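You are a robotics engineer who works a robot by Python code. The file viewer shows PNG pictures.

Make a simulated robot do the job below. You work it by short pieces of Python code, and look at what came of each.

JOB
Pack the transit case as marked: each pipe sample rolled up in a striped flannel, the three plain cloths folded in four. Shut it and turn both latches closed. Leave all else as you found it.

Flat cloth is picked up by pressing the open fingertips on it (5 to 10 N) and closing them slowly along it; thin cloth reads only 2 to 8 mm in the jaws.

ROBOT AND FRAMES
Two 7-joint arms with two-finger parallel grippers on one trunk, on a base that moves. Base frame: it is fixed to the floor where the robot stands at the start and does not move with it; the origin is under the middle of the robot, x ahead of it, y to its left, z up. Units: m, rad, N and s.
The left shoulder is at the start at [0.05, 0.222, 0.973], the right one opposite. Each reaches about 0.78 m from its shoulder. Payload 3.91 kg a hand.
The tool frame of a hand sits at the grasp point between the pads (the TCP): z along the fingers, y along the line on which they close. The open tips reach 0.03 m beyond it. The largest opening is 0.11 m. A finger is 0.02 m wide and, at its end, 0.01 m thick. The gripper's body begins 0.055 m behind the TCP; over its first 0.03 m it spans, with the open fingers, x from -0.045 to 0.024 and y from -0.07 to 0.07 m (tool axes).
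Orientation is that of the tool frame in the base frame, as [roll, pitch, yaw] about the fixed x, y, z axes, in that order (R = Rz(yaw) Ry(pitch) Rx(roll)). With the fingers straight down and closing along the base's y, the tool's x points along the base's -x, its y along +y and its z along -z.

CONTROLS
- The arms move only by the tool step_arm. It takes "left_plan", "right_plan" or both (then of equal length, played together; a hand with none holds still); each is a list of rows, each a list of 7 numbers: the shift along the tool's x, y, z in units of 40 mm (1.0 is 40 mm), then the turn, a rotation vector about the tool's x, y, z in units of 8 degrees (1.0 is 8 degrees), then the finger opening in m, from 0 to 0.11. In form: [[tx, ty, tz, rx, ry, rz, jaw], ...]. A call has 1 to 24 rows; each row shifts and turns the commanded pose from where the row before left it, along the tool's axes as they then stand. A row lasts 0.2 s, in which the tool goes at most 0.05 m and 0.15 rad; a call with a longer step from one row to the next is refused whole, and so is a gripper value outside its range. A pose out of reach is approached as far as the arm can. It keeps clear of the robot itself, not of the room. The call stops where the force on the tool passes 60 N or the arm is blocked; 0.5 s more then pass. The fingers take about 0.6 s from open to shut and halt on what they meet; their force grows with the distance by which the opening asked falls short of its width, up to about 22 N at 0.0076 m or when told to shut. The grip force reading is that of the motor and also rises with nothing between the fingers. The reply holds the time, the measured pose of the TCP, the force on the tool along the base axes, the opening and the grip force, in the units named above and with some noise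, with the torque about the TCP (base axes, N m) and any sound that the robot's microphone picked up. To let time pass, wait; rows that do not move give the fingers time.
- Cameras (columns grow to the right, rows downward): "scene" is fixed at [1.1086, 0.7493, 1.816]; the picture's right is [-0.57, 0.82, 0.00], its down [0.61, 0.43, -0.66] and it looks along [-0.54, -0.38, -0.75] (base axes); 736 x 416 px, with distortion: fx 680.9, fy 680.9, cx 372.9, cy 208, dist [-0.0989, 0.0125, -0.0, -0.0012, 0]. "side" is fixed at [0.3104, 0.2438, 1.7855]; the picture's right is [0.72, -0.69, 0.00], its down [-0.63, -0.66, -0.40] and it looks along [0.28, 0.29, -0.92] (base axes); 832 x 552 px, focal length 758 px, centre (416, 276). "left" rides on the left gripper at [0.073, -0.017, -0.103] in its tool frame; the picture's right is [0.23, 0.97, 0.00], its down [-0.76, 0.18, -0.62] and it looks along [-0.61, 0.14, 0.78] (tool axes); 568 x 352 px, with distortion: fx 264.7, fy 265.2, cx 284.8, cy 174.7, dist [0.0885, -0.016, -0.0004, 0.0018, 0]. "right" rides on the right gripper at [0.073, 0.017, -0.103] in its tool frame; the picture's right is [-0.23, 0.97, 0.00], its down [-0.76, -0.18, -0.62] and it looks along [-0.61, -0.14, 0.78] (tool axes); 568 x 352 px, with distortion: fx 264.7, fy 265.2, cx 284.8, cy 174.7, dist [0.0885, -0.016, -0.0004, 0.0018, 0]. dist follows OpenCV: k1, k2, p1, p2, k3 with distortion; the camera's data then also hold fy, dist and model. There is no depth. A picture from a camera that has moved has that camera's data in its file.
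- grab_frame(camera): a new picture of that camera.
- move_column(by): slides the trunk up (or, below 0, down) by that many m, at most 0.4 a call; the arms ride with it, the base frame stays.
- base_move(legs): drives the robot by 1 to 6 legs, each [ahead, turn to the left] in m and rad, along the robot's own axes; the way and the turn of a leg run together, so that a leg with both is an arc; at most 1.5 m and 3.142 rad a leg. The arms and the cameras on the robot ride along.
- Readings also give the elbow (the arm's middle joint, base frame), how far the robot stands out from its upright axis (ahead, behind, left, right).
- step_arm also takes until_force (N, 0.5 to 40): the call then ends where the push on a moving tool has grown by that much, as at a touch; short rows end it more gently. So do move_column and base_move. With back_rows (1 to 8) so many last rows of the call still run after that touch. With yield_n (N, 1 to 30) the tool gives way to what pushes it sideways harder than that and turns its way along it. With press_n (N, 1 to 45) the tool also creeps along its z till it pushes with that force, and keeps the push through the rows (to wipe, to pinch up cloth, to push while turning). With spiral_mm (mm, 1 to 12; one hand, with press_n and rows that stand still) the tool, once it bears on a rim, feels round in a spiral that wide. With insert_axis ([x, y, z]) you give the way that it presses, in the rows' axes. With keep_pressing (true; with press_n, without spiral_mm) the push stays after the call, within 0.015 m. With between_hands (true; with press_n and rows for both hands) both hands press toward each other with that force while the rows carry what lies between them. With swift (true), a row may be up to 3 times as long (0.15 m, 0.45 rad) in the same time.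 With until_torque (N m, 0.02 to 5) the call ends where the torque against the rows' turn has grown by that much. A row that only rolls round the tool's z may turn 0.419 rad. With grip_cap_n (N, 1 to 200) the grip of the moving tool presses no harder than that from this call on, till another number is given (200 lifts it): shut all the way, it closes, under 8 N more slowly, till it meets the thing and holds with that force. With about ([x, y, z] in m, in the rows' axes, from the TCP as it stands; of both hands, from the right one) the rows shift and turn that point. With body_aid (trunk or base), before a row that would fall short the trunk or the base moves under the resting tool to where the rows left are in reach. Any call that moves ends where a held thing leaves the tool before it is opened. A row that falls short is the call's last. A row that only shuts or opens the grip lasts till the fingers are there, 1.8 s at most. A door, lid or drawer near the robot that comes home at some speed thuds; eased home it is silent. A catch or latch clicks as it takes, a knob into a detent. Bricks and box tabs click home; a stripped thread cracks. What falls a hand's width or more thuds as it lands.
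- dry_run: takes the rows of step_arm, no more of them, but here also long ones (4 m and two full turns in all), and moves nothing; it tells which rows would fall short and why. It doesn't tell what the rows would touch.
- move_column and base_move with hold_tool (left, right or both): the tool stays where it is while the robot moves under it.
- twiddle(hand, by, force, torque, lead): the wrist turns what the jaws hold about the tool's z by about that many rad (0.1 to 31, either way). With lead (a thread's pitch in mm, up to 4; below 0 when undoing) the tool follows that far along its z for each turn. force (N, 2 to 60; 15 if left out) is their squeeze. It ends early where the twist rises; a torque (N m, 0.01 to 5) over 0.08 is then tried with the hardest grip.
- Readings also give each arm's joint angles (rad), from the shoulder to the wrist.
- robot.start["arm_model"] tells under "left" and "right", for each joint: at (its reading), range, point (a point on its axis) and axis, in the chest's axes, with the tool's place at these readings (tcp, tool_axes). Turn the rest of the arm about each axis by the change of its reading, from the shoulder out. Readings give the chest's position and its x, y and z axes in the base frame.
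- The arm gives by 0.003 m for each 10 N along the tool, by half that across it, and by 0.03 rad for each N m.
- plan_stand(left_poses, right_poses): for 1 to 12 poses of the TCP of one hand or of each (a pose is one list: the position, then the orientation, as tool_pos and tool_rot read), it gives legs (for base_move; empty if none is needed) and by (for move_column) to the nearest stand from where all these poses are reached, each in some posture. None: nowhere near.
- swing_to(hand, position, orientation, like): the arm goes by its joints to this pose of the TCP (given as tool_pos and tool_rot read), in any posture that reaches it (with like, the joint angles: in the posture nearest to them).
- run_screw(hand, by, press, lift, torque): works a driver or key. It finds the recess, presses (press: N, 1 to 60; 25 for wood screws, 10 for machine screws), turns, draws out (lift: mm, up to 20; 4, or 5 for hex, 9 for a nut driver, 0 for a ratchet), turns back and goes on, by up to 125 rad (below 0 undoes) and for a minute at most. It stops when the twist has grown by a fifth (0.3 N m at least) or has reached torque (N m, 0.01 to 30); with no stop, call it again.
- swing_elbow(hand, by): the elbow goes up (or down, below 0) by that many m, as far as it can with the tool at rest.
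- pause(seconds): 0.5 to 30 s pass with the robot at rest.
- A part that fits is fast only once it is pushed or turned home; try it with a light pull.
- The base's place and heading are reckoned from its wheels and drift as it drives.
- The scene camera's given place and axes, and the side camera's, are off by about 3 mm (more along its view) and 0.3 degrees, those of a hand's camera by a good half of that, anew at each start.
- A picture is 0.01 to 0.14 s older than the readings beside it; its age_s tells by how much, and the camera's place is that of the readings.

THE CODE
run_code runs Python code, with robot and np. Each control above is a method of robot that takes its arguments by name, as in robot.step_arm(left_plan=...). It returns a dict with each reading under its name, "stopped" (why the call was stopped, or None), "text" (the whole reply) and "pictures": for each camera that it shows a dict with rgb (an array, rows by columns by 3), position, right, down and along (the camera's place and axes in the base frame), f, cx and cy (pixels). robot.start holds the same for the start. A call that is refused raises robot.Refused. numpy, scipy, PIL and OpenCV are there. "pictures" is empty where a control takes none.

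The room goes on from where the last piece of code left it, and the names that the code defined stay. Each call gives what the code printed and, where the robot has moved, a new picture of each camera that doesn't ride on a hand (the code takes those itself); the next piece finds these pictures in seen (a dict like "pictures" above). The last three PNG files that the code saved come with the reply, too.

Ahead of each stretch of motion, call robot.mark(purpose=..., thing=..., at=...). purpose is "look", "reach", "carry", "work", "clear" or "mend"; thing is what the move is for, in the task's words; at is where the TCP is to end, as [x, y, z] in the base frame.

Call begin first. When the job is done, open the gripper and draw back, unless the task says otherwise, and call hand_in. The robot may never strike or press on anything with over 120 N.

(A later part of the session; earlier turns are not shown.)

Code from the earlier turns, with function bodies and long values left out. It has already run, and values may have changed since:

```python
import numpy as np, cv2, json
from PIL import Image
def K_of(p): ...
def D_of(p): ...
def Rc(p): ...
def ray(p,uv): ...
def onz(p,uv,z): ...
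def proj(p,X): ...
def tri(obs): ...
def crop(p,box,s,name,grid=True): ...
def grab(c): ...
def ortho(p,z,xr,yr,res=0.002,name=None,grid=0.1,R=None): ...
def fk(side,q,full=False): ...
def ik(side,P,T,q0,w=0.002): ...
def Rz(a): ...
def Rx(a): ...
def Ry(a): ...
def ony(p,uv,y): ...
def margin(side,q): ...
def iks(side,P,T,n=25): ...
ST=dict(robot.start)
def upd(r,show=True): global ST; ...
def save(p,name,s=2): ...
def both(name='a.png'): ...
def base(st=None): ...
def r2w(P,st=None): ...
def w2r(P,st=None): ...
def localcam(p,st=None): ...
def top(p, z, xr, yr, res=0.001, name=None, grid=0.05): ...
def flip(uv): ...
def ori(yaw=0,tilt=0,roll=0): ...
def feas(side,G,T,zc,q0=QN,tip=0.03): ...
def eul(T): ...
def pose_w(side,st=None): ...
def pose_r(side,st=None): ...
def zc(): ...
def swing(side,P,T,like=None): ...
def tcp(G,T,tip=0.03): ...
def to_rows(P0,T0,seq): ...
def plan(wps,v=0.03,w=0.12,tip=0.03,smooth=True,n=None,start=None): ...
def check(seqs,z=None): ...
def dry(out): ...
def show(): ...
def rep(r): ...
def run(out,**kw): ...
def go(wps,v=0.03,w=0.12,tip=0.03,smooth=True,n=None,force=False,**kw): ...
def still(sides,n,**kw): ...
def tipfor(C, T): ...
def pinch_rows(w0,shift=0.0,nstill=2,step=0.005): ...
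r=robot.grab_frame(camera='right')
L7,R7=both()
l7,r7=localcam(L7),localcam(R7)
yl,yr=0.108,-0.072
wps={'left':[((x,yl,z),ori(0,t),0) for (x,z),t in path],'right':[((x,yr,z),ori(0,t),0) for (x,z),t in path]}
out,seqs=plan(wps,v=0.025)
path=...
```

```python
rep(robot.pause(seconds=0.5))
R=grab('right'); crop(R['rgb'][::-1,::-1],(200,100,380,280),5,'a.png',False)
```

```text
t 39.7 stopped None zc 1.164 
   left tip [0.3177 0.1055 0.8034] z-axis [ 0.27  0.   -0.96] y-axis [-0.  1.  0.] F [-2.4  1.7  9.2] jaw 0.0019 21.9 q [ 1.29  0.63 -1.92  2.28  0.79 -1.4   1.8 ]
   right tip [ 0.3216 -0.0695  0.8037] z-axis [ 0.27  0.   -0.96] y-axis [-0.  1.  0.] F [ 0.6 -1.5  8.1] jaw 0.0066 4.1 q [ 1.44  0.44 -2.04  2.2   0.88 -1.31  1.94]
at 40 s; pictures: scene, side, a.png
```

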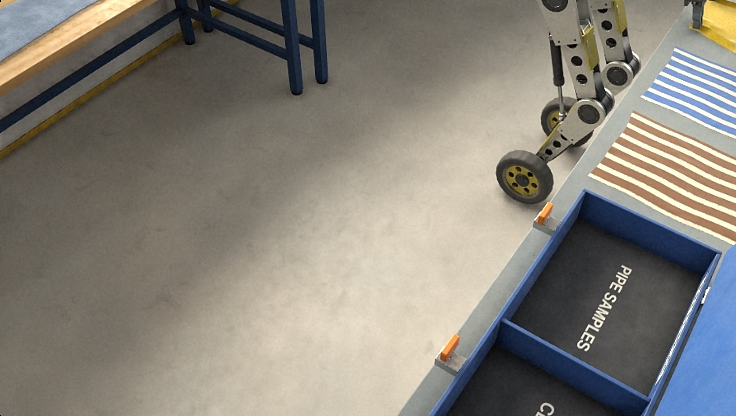

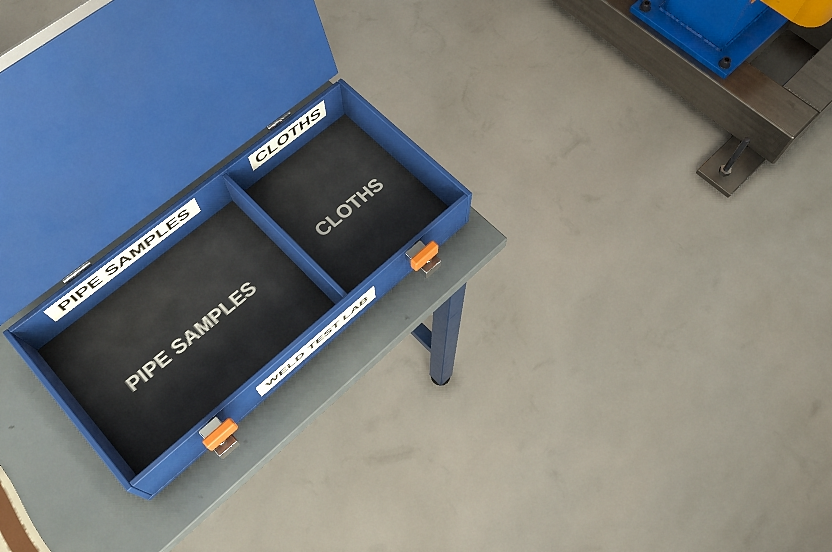

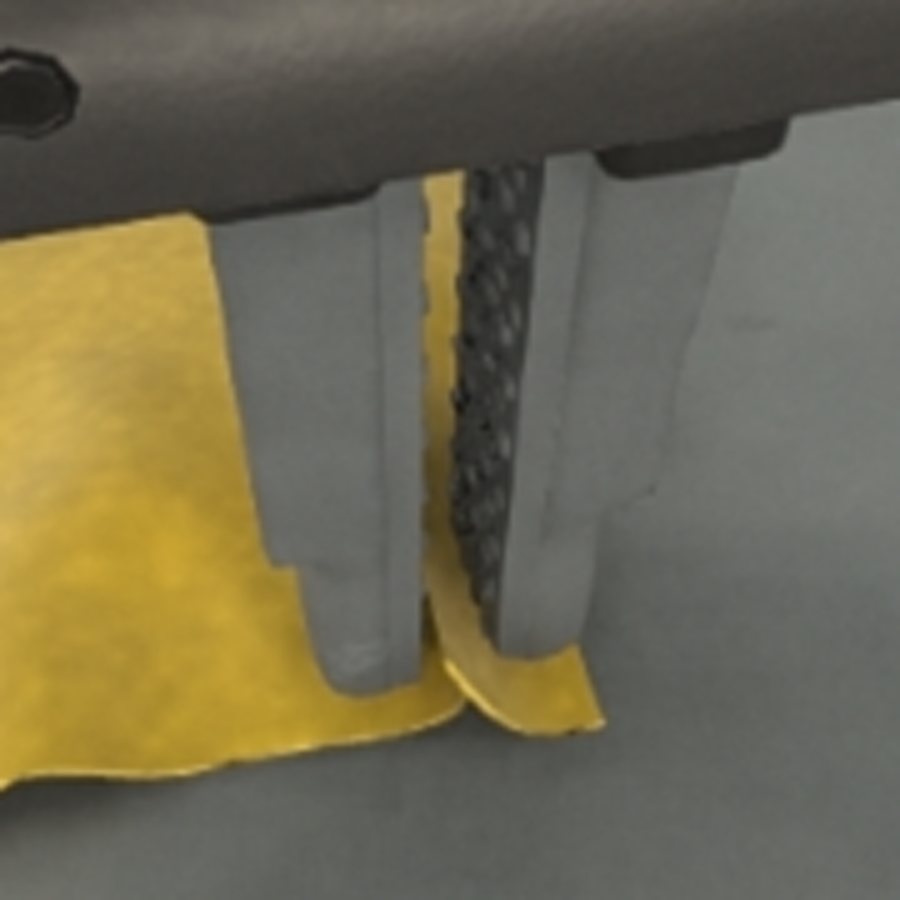

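```python
run({'right':[[0,0,0,0,0,0,0.012],[0,0,0,0,0,0,0.0],[0,0,0,0,0,0,0.0]]})
R=grab('right'); crop(R['rgb'][::-1,::-1],(200,100,380,280),5,'a.png',False)
```

```text
t 41.7 stopped None zc 1.164 ["right joints allow a turn about the tool's z of: [2.269, -5.411]"]
   left tip [0.3177 0.1054 0.8034] z-axis [ 0.26  0.   -0.96] y-axis [-0.  1.  0.] F [-2.6  1.5  9.2] jaw 0.0019 21.8 q [ 1.29  0.63 -1.92  2.28  0.79 -1.4   1.8 ]
   right tip [ 0.3217 -0.0693  0.8041] z-axis [ 0.27  0.   -0.96] y-axis [-0.  1.  0.] F [ 0.7 -2.1 -1.3] jaw 0.0019 21.7 q [ 1.44  0.44 -2.04  2.21  0.88 -1.32  1.95]
at 42 s; pictures: scene, side, a.png
```

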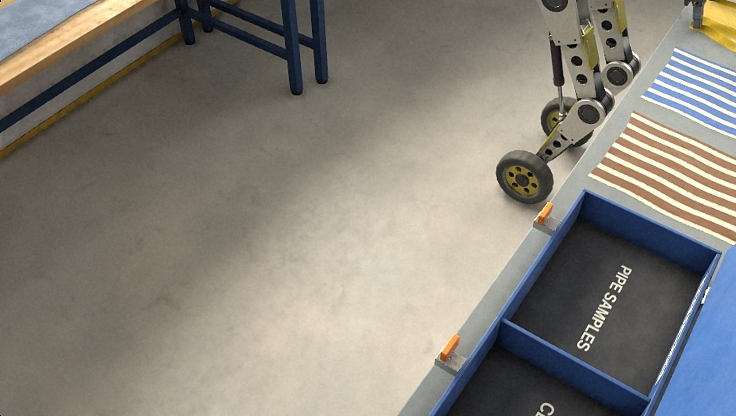

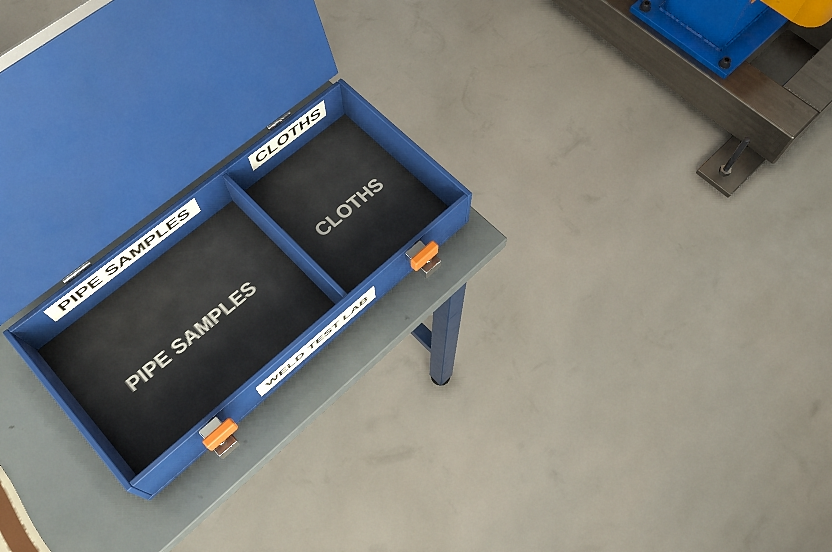

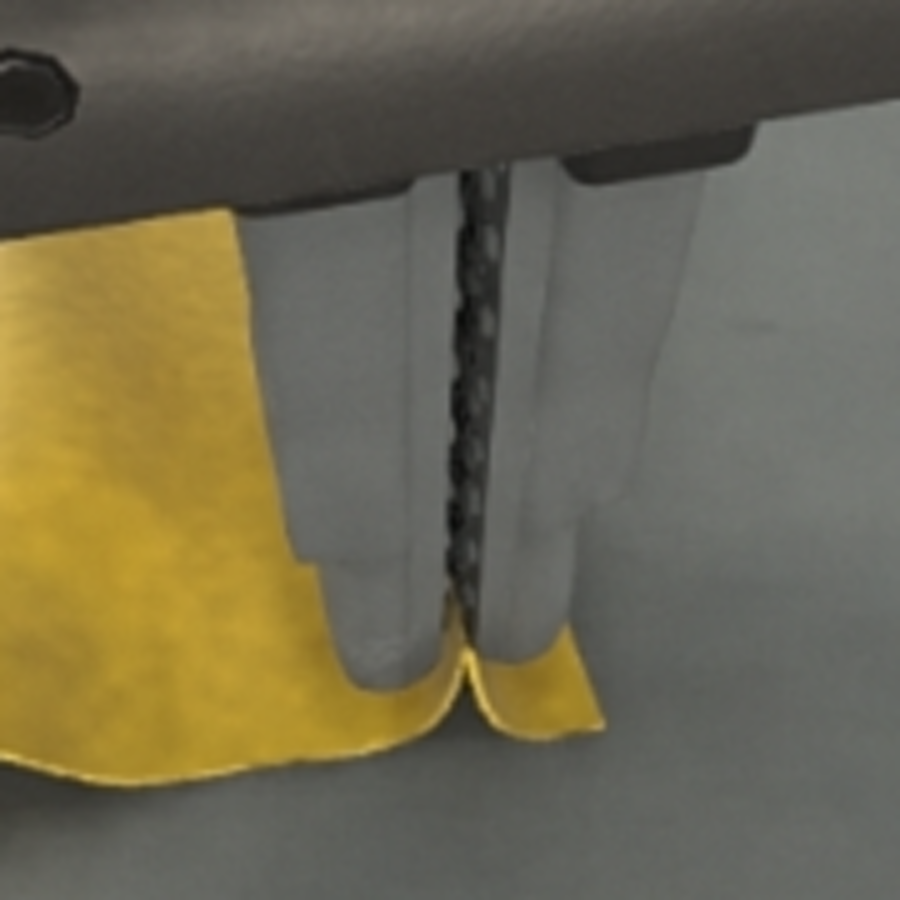

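```python
def pinch_rows(w0,shift=0.0,nstill=2,step=0.006,last=0.013):
    js=list(np.arange(w0-step,last,-step))+[0.0]
    rows=[[0,0,0,0,0,0,w0]]*nstill; prev=w0
    for j in js:
        rows.append([0,float(shift*(prev-j)/2/0.04),0,0,0,0,float(j)]); prev=j
    rows+= [[0,0,0,0,0,0,0.0]]*2
    return rows
path=[((0.316,0.84),5),((0.322,0.90),-15),((0.335,0.96),-28),((0.345,1.00),-32)]
go({'left':[((x,yl,z),ori(0,t),0) for (x,z),t in path],'right':[((x,yr,z),ori(0,t),0) for (x,z),t in path]},v=0.02,w=0.1)
L8,R8=both()
```

```text
t 44.5 stopped None zc 1.166 ["left joints allow a turn about the tool's z of: [4.189, -2.269]", "right joints allow a turn about the tool's z of: [2.269, -4.189]"]
   left tip [0.3459 0.1087 0.9967] z-axis [-0.53  0.   -0.85] y-axis [-0.  1.  0.] F [ 2.  -0.8 -0.5] jaw 0.0019 22.4 q [ 1.58  0.54 -1.53  1.64  2.1  -1.85  1.2 ]
   right tip [ 0.3456 -0.0719  0.996 ] z-axis [-0.54 -0.   -0.84] y-axis [ 0.  1. -0.] F [ 2.3 -1.  -0.6] jaw 0.0019 22.1 q [ 1.66  0.43 -1.64  1.59  2.17 -1.76  1.2 ]
at 45 s; pictures: scene, side, a.png
```

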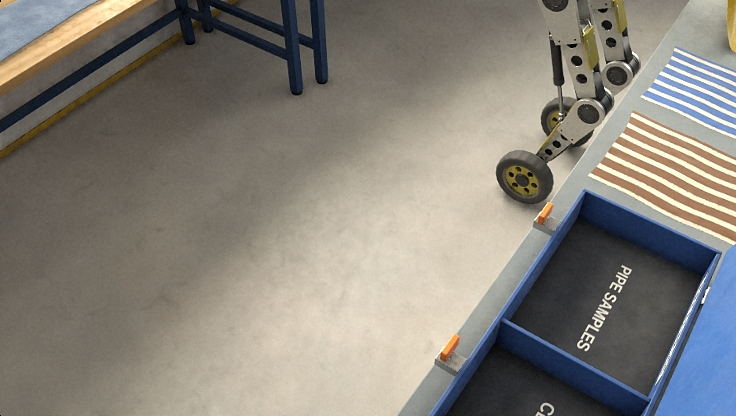

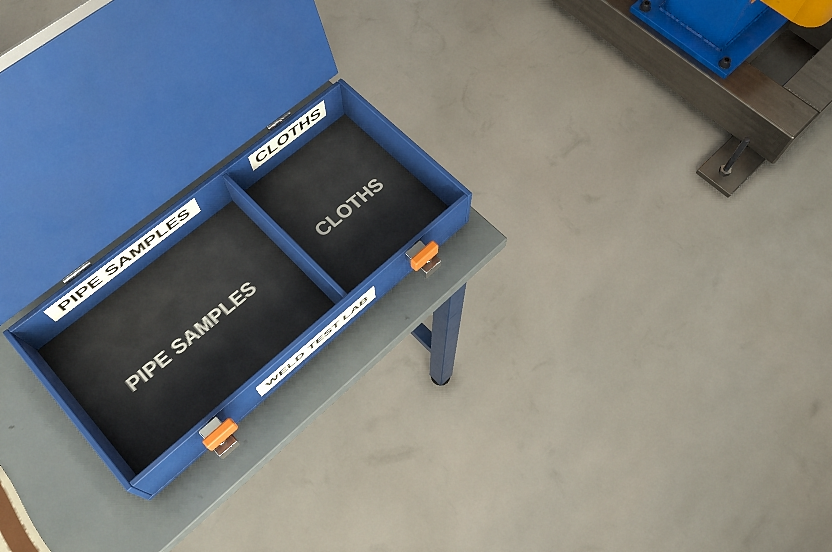

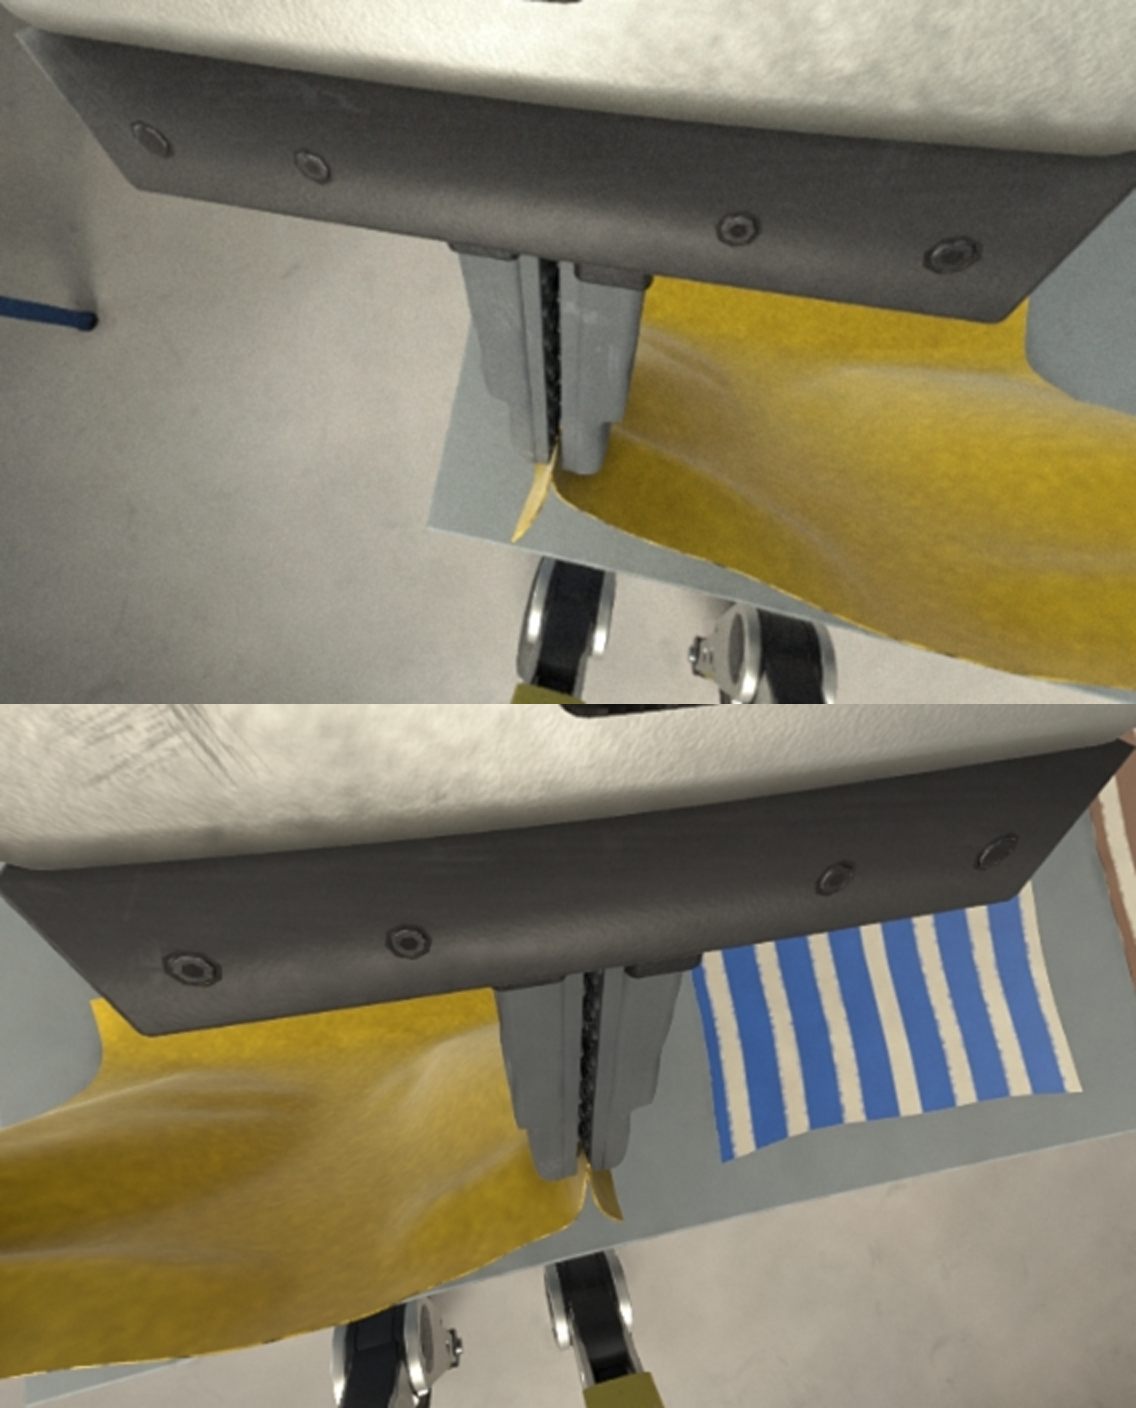

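```python
l8,r8=localcam(L8),localcam(R8)
print('far left corner',onz(r8,flip((92,1001)),0.802))
print('right edge',onz(l8,flip((1027,300)),0.802),onz(l8,flip((1027,355)),0.802))
Image.fromarray(np.hstack([top(p,0.802,(0.15,0.6),(-0.25,0.3),0.001) for p in (l8,r8)])).save('b.png')
crop(seen['scene'],(660,0,736,70),10,'a.png')
```

```text
far left corner [0.4696 0.1541 0.802 ]
right edge [ 0.4683 -0.1178  0.802 ] [ 0.4364 -0.1213  0.802 ]
at 45 s; pictures: b.png, a.png
```

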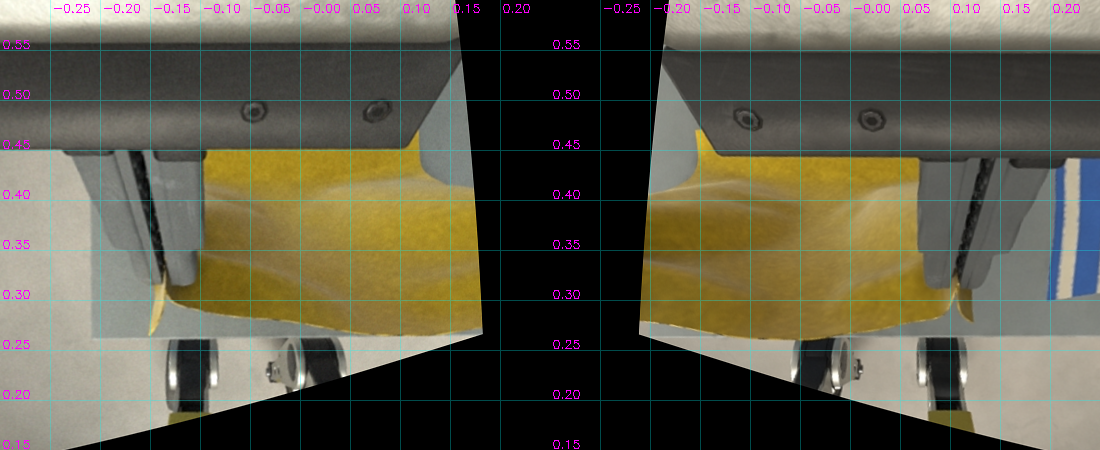

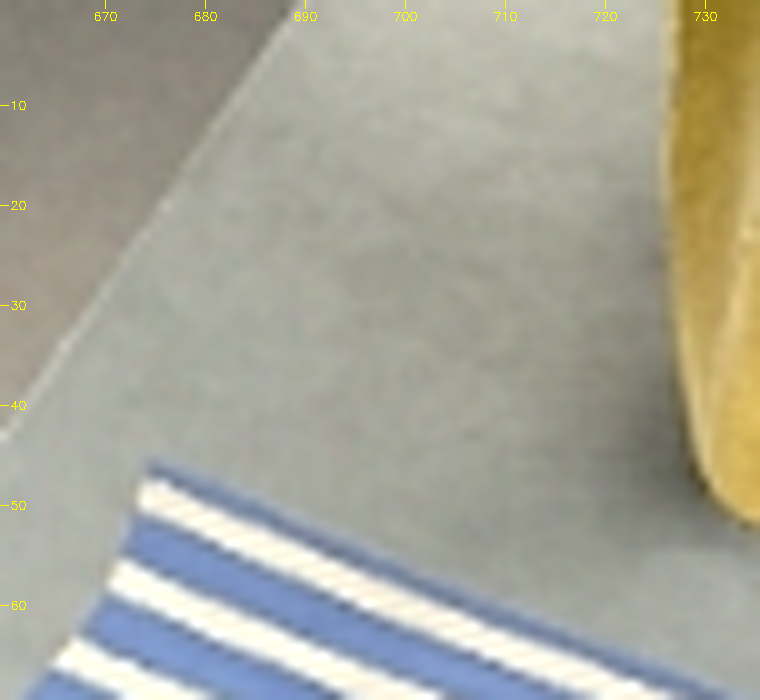

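```python
path=[((0.312,0.984),-32),((0.308,0.93),-34),((0.345,0.885),-36),((0.395,0.845),-38)]
go({'left':[((x,yl+0.002,z),ori(0,t),0) for (x,z),t in path],'right':[((x,yr-0.001,z),ori(0,t),0) for (x,z),t in path]},v=0.018,w=0.1)
L9,R9=both()
def tops(L,R,z=0.802,xr=(0.2,0.6),yr=(-0.25,0.3),res=0.001,name='b.png'):
    Image.fromarray(np.hstack([top(localcam(p),z,xr,yr,res) for p in (L,R)])).save(name)
tops(L9,R9)
```

```text
t 47.5 stopped None zc 1.165 ["left joints allow a turn about the tool's z of: [3.84, -2.269]", "right joints allow a turn about the tool's z of: [2.269, -3.84]"]
   left tip [0.3941 0.1093 0.8439] z-axis [-0.62  0.   -0.79] y-axis [ 0.  1. -0.] F [1.4 0.6 1.3] jaw 0.0019 21.5 q [ 1.32  0.34 -1.66  1.15  1.91 -1.78  0.82]
   right tip [ 0.3947 -0.0733  0.844 ] z-axis [-0.61  0.   -0.79] y-axis [0. 1. 0.] F [-0.3 -1.4 -0.4] jaw 0.0019 21.7 q [ 1.38  0.24 -1.77  1.09  2.02 -1.71  0.83]
at 48 s; pictures: scene, side, a.png, b.png
```

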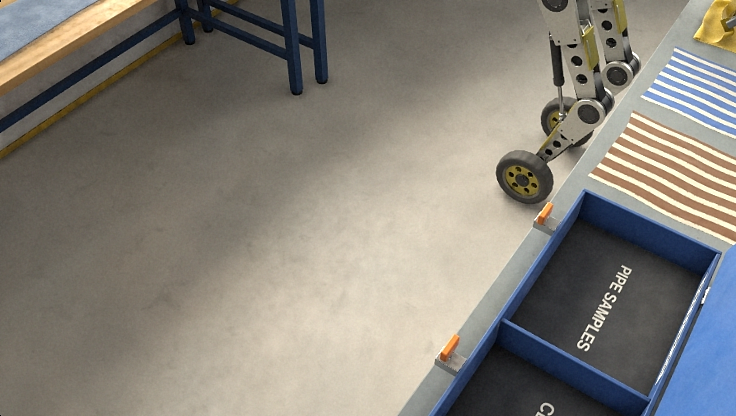

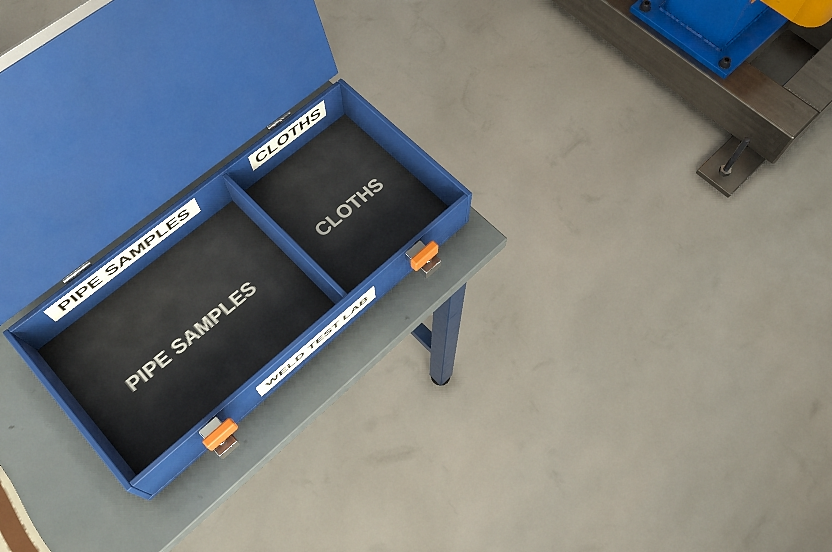

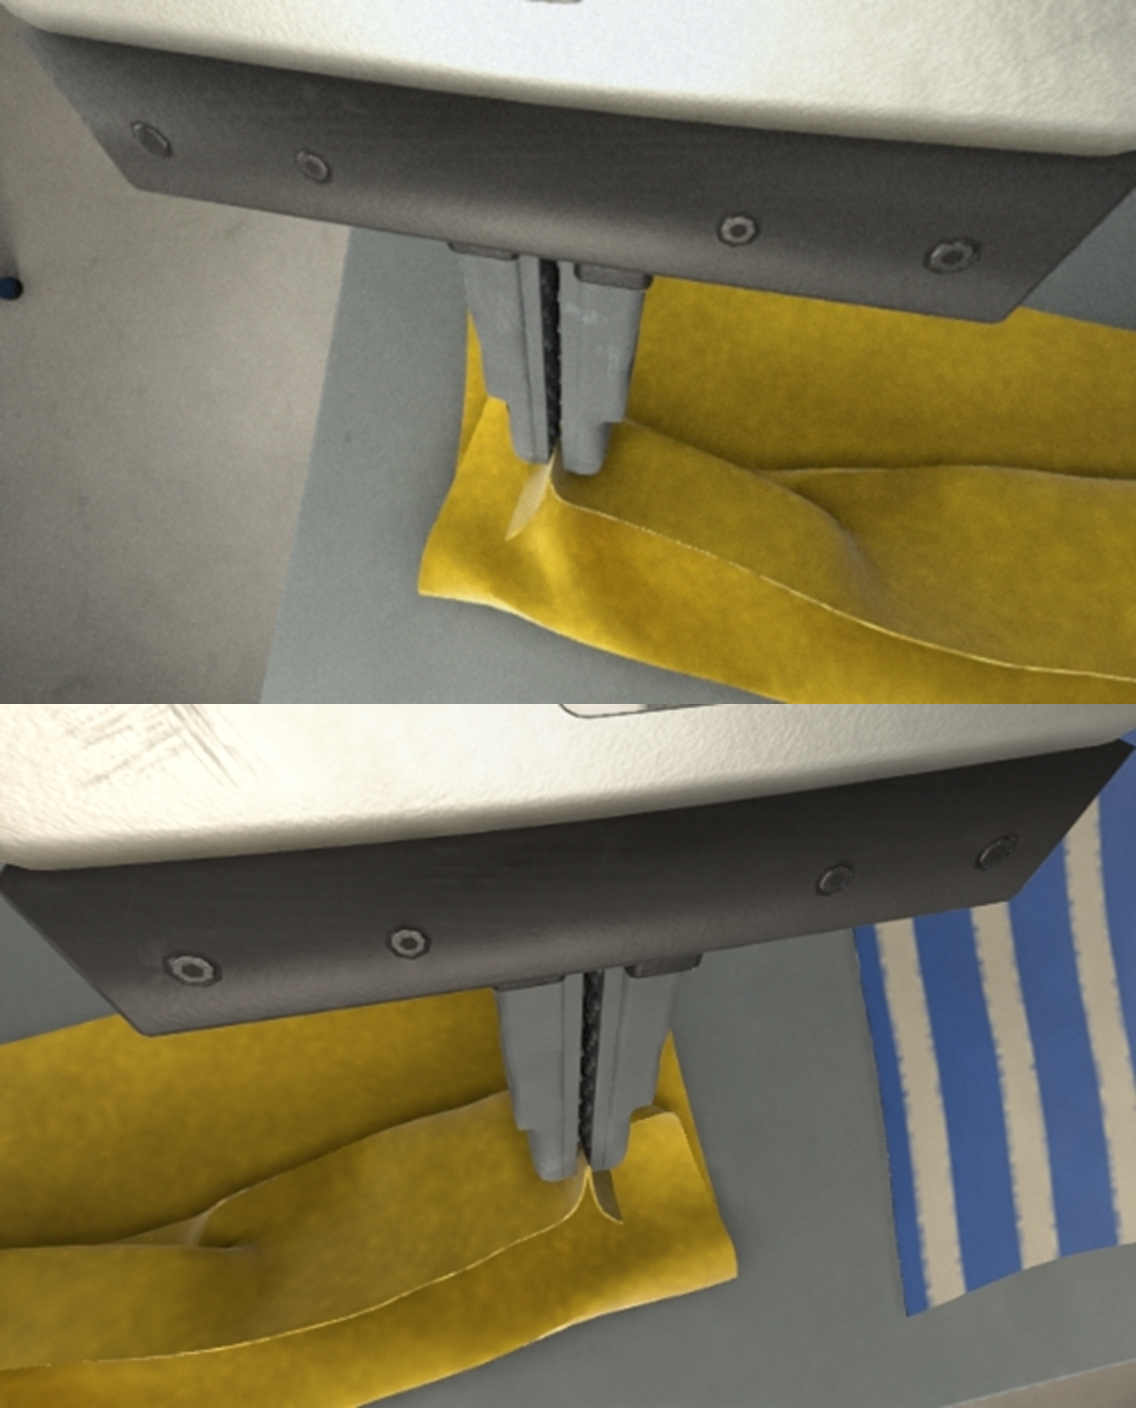

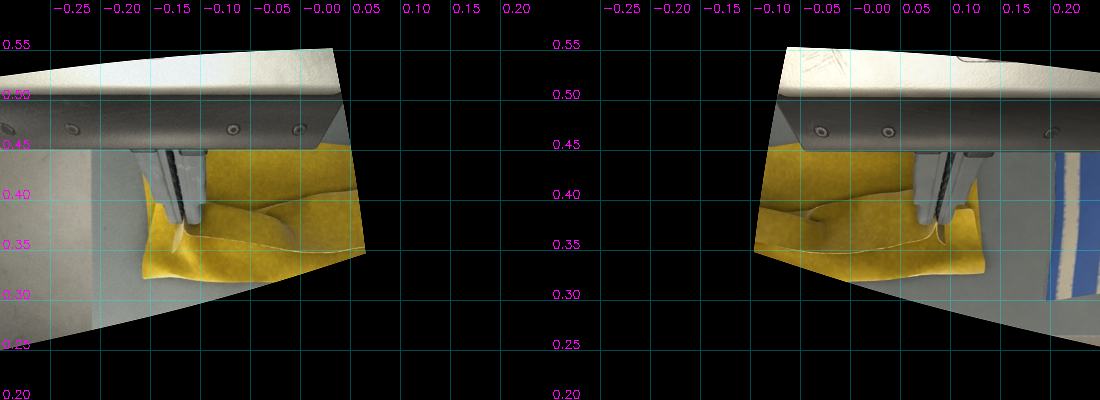

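```python
go({'left':[((0.435,0.114,0.832),ori(0,-47),0)],'right':[((0.435,-0.078,0.832),ori(0,-47),0)]},v=0.012,w=0.06)
L9,R9=both();tops(L9,R9)
```

```text
model says out of reach {'left': (np.float64(0.0003), np.float64(0.05), array([ 1.33, -0.07, -2.2 ,  0.29,  2.36, -1.96,  0.33])), 'right': (np.float64(0.005), np.float64(0.05), array([ 1.32, -0.19, -2.52,  0.18,  2.68, -1.96,  0.32]))}
right hand would fall short: row 4 (row 4: the arm is stretched; short by 0.006 m and 0.017 rad; the last pose is in reach with the trunk moved by -0.05 m; with body_aid the robot looks for a place from which the rows are in reach)
Traceback (most recent call last):
  File "code25", line 2, in <module>
    go({'left':[((0.435,0.114,0.832),ori(0,-47),0)],'right':[((0.435,-0.078,0.832),ori(0,-47),0)]},v=0.012,w=0.06)
    ~~^^^^^^^^^^^^^^^^^^^^^^^^^^^^^^^^^^^^^^^^^^^^^^^^^^^^^^^^^^^^^^^^^^^^^^^^^^^^^^^^^^^^^^^^^^^^^^^^^^^^^^^^^^^^
  File "code15", line 62, in go
    print('model says out of reach',c); print(dry(out)); raise RuntimeError('not run')
                                                         ^^^^^^^^^^^^^^^^^^^^^^^^^^^^^
RuntimeError: not run
at 48 s; pictures: scene, side
```

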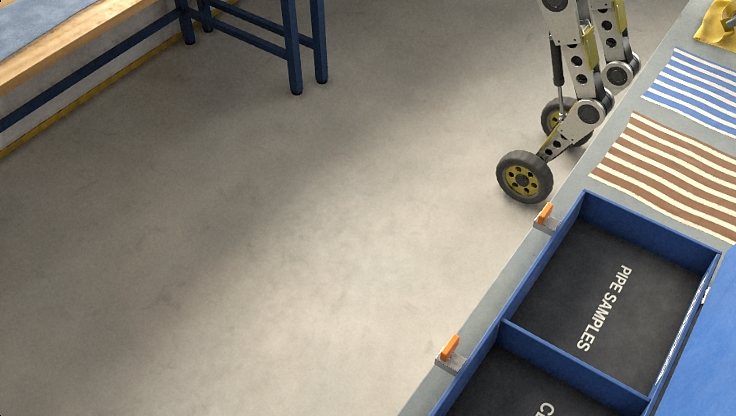

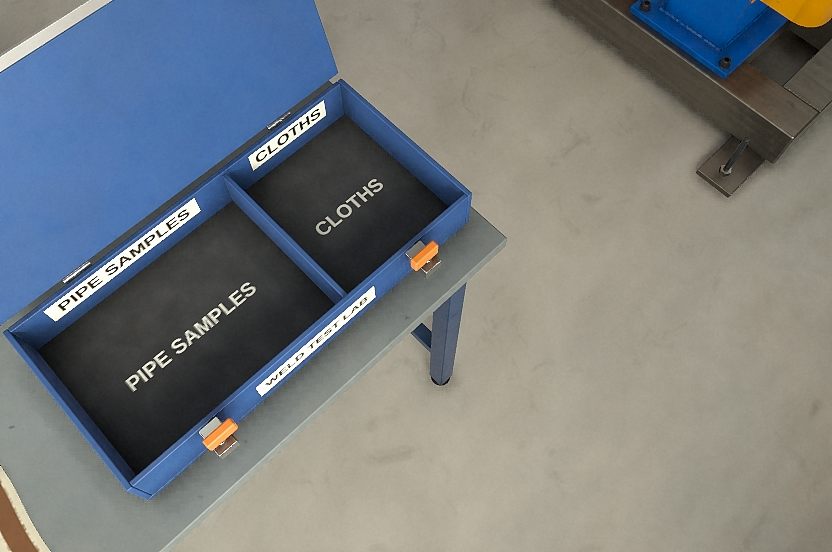

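```python
go({'left':[((0.433,0.114,0.834),ori(0,-42),0)],'right':[((0.433,-0.078,0.834),ori(0,-42),0)]},v=0.012,w=0.06)
L9,R9=both();tops(L9,R9)
```

```text
t 48.9 stopped None zc 1.165 ["left joints allow a turn about the tool's z of: [3.491, -2.443]", "right joints allow a turn about the tool's z of: [2.443, -3.491]"]
   left tip [0.4334 0.1141 0.8345] z-axis [-0.66 -0.   -0.75] y-axis [-0.  1. -0.] F [ 0.4 -0.6  1.1] jaw 0.0019 22.4 q [ 1.3   0.15 -1.66  0.7   1.89 -1.9   0.58]
   right tip [ 0.4329 -0.0777  0.8348] z-axis [-0.67 -0.   -0.74] y-axis [-0.  1. -0.] F [ 2.5  1.  -0.9] jaw 0.0019 22.2 q [ 1.32  0.02 -1.78  0.57  2.   -1.88  0.57]
at 49 s; pictures: scene, side, a.png, b.png
```

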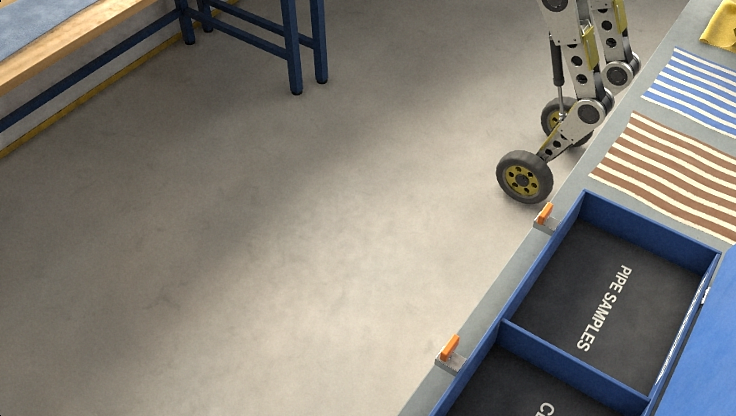

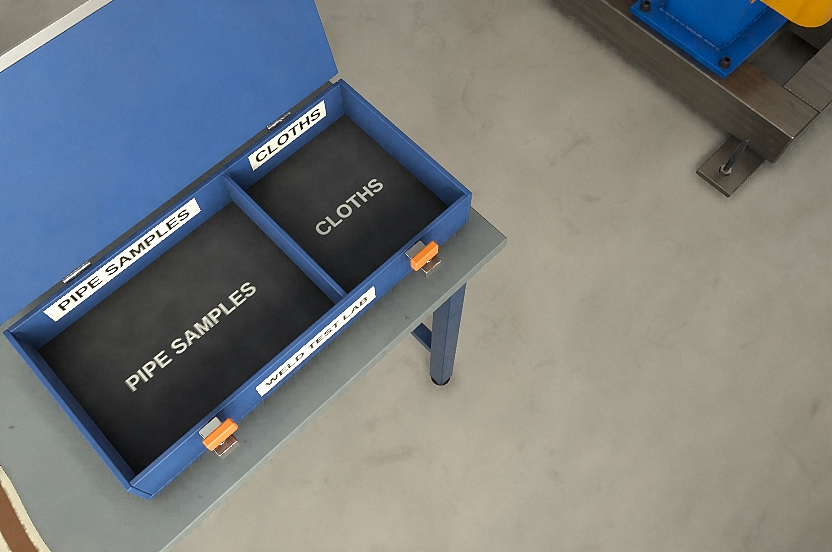

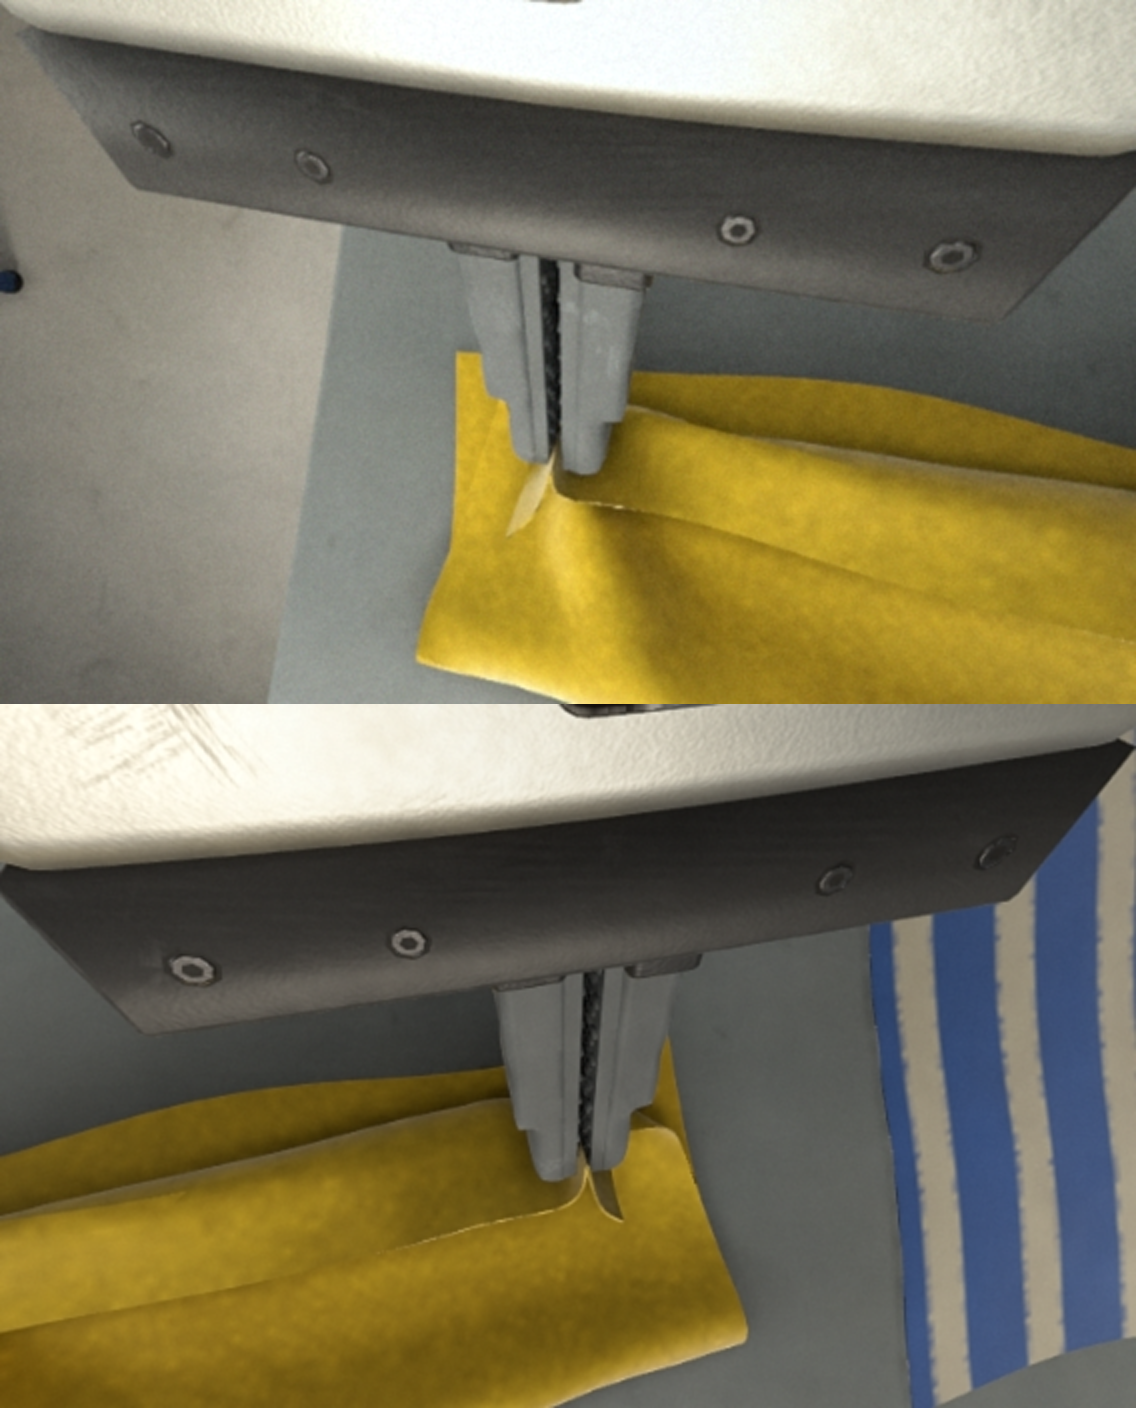

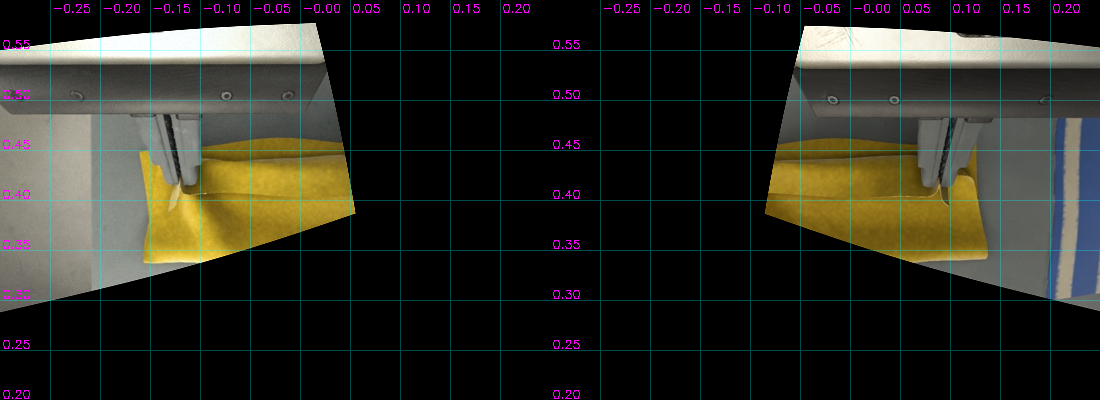

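```python
robot.mark(purpose='clear',thing='yellow plain cloth, first fold',at=r2w([0.42,0.11,0.92]).tolist())
go({'left':[((0.421,0.114,0.832),ori(0,-42),0)],'right':[((0.421,-0.078,0.832),ori(0,-42),0)]},v=0.012,w=0.06)
run({s:[[0,0,0,0,0,0,0.035]]*2 for s in ['left','right']})
L10,R10=both('c.png')
go({'left':[((0.43,0.114,0.86),ori(0,-35),0.04),((0.41,0.12,0.91),ori(0,-10),0.05)],'right':[((0.43,-0.078,0.86),ori(0,-35),0.04),((0.41,-0.085,0.91),ori(0,-10),0.05)]},v=0.025)
L11,R11=both();tops(L11,R11)
```

```text
t 49.9 stopped None zc 1.165 ["left joints allow a turn about the tool's z of: [3.665, -2.443]", "right joints allow a turn about the tool's z of: [2.443, -3.665]"]
   left tip [0.4215 0.1147 0.8329] z-axis [-0.67 -0.   -0.74] y-axis [-0.  1. -0.] F [ 4.5 -0.3  0.2] jaw 0.0019 22.0 q [ 1.3   0.19 -1.68  0.8   1.92 -1.87  0.63]
   right tip [ 0.4218 -0.0786  0.8321] z-axis [-0.67  0.   -0.74] y-axis [-0.  1.  0.] F [2.2 0.6 0.8] jaw 0.0019 22.1 q [ 1.32  0.08 -1.77  0.7   2.01 -1.84  0.63]
t 50.6 stopped None zc 1.165 ["left joints allow a turn about the tool's z of: [3.665, -2.443]", "right joints allow a turn about the tool's z of: [2.443, -3.665]"]
   left tip [0.421  0.1141 0.8324] z-axis [-0.67 -0.   -0.74] y-axis [-0.  1. -0.] F [ 3.2 -0.2 -0.2] jaw 0.035 0.0 q [ 1.3   0.19 -1.68  0.8   1.92 -1.87  0.63]
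   right tip [ 0.4211 -0.0778  0.8321] z-axis [-0.67  0.   -0.74] y-axis [-0.  1.  0.] F [ 3. -0.  0.] jaw 0.035 0.1 q [ 1.32  0.08 -1.77  0.7   2.01 -1.84  0.63]
t 52.1 stopped None zc 1.165 ["left joints allow a turn about the tool's z of: [4.014, -1.92]", "right joints allow a turn about the tool's z of: [2.094, -4.189]"]
   left tip [0.4105 0.1202 0.91  ] z-axis [-0.17 -0.   -0.98] y-axis [ 0.01  1.   -0.  ] F [ 2.2 -0.4 -0.9] jaw 0.0499 0.1 q [ 1.54  0.59 -1.66  1.72  1.69 -1.55  1.12]
   right tip [ 0.4102 -0.0859  0.9091] z-axis [-0.17 -0.   -0.99] y-axis [-0.  1. -0.] F [ 2.6 -1.2 -1. ] jaw 0.0499 0.1 q [ 1.64  0.48 -1.78  1.68  1.77 -1.45  1.17]
at 52 s; pictures: scene, side, c.png, a.png, b.png
```

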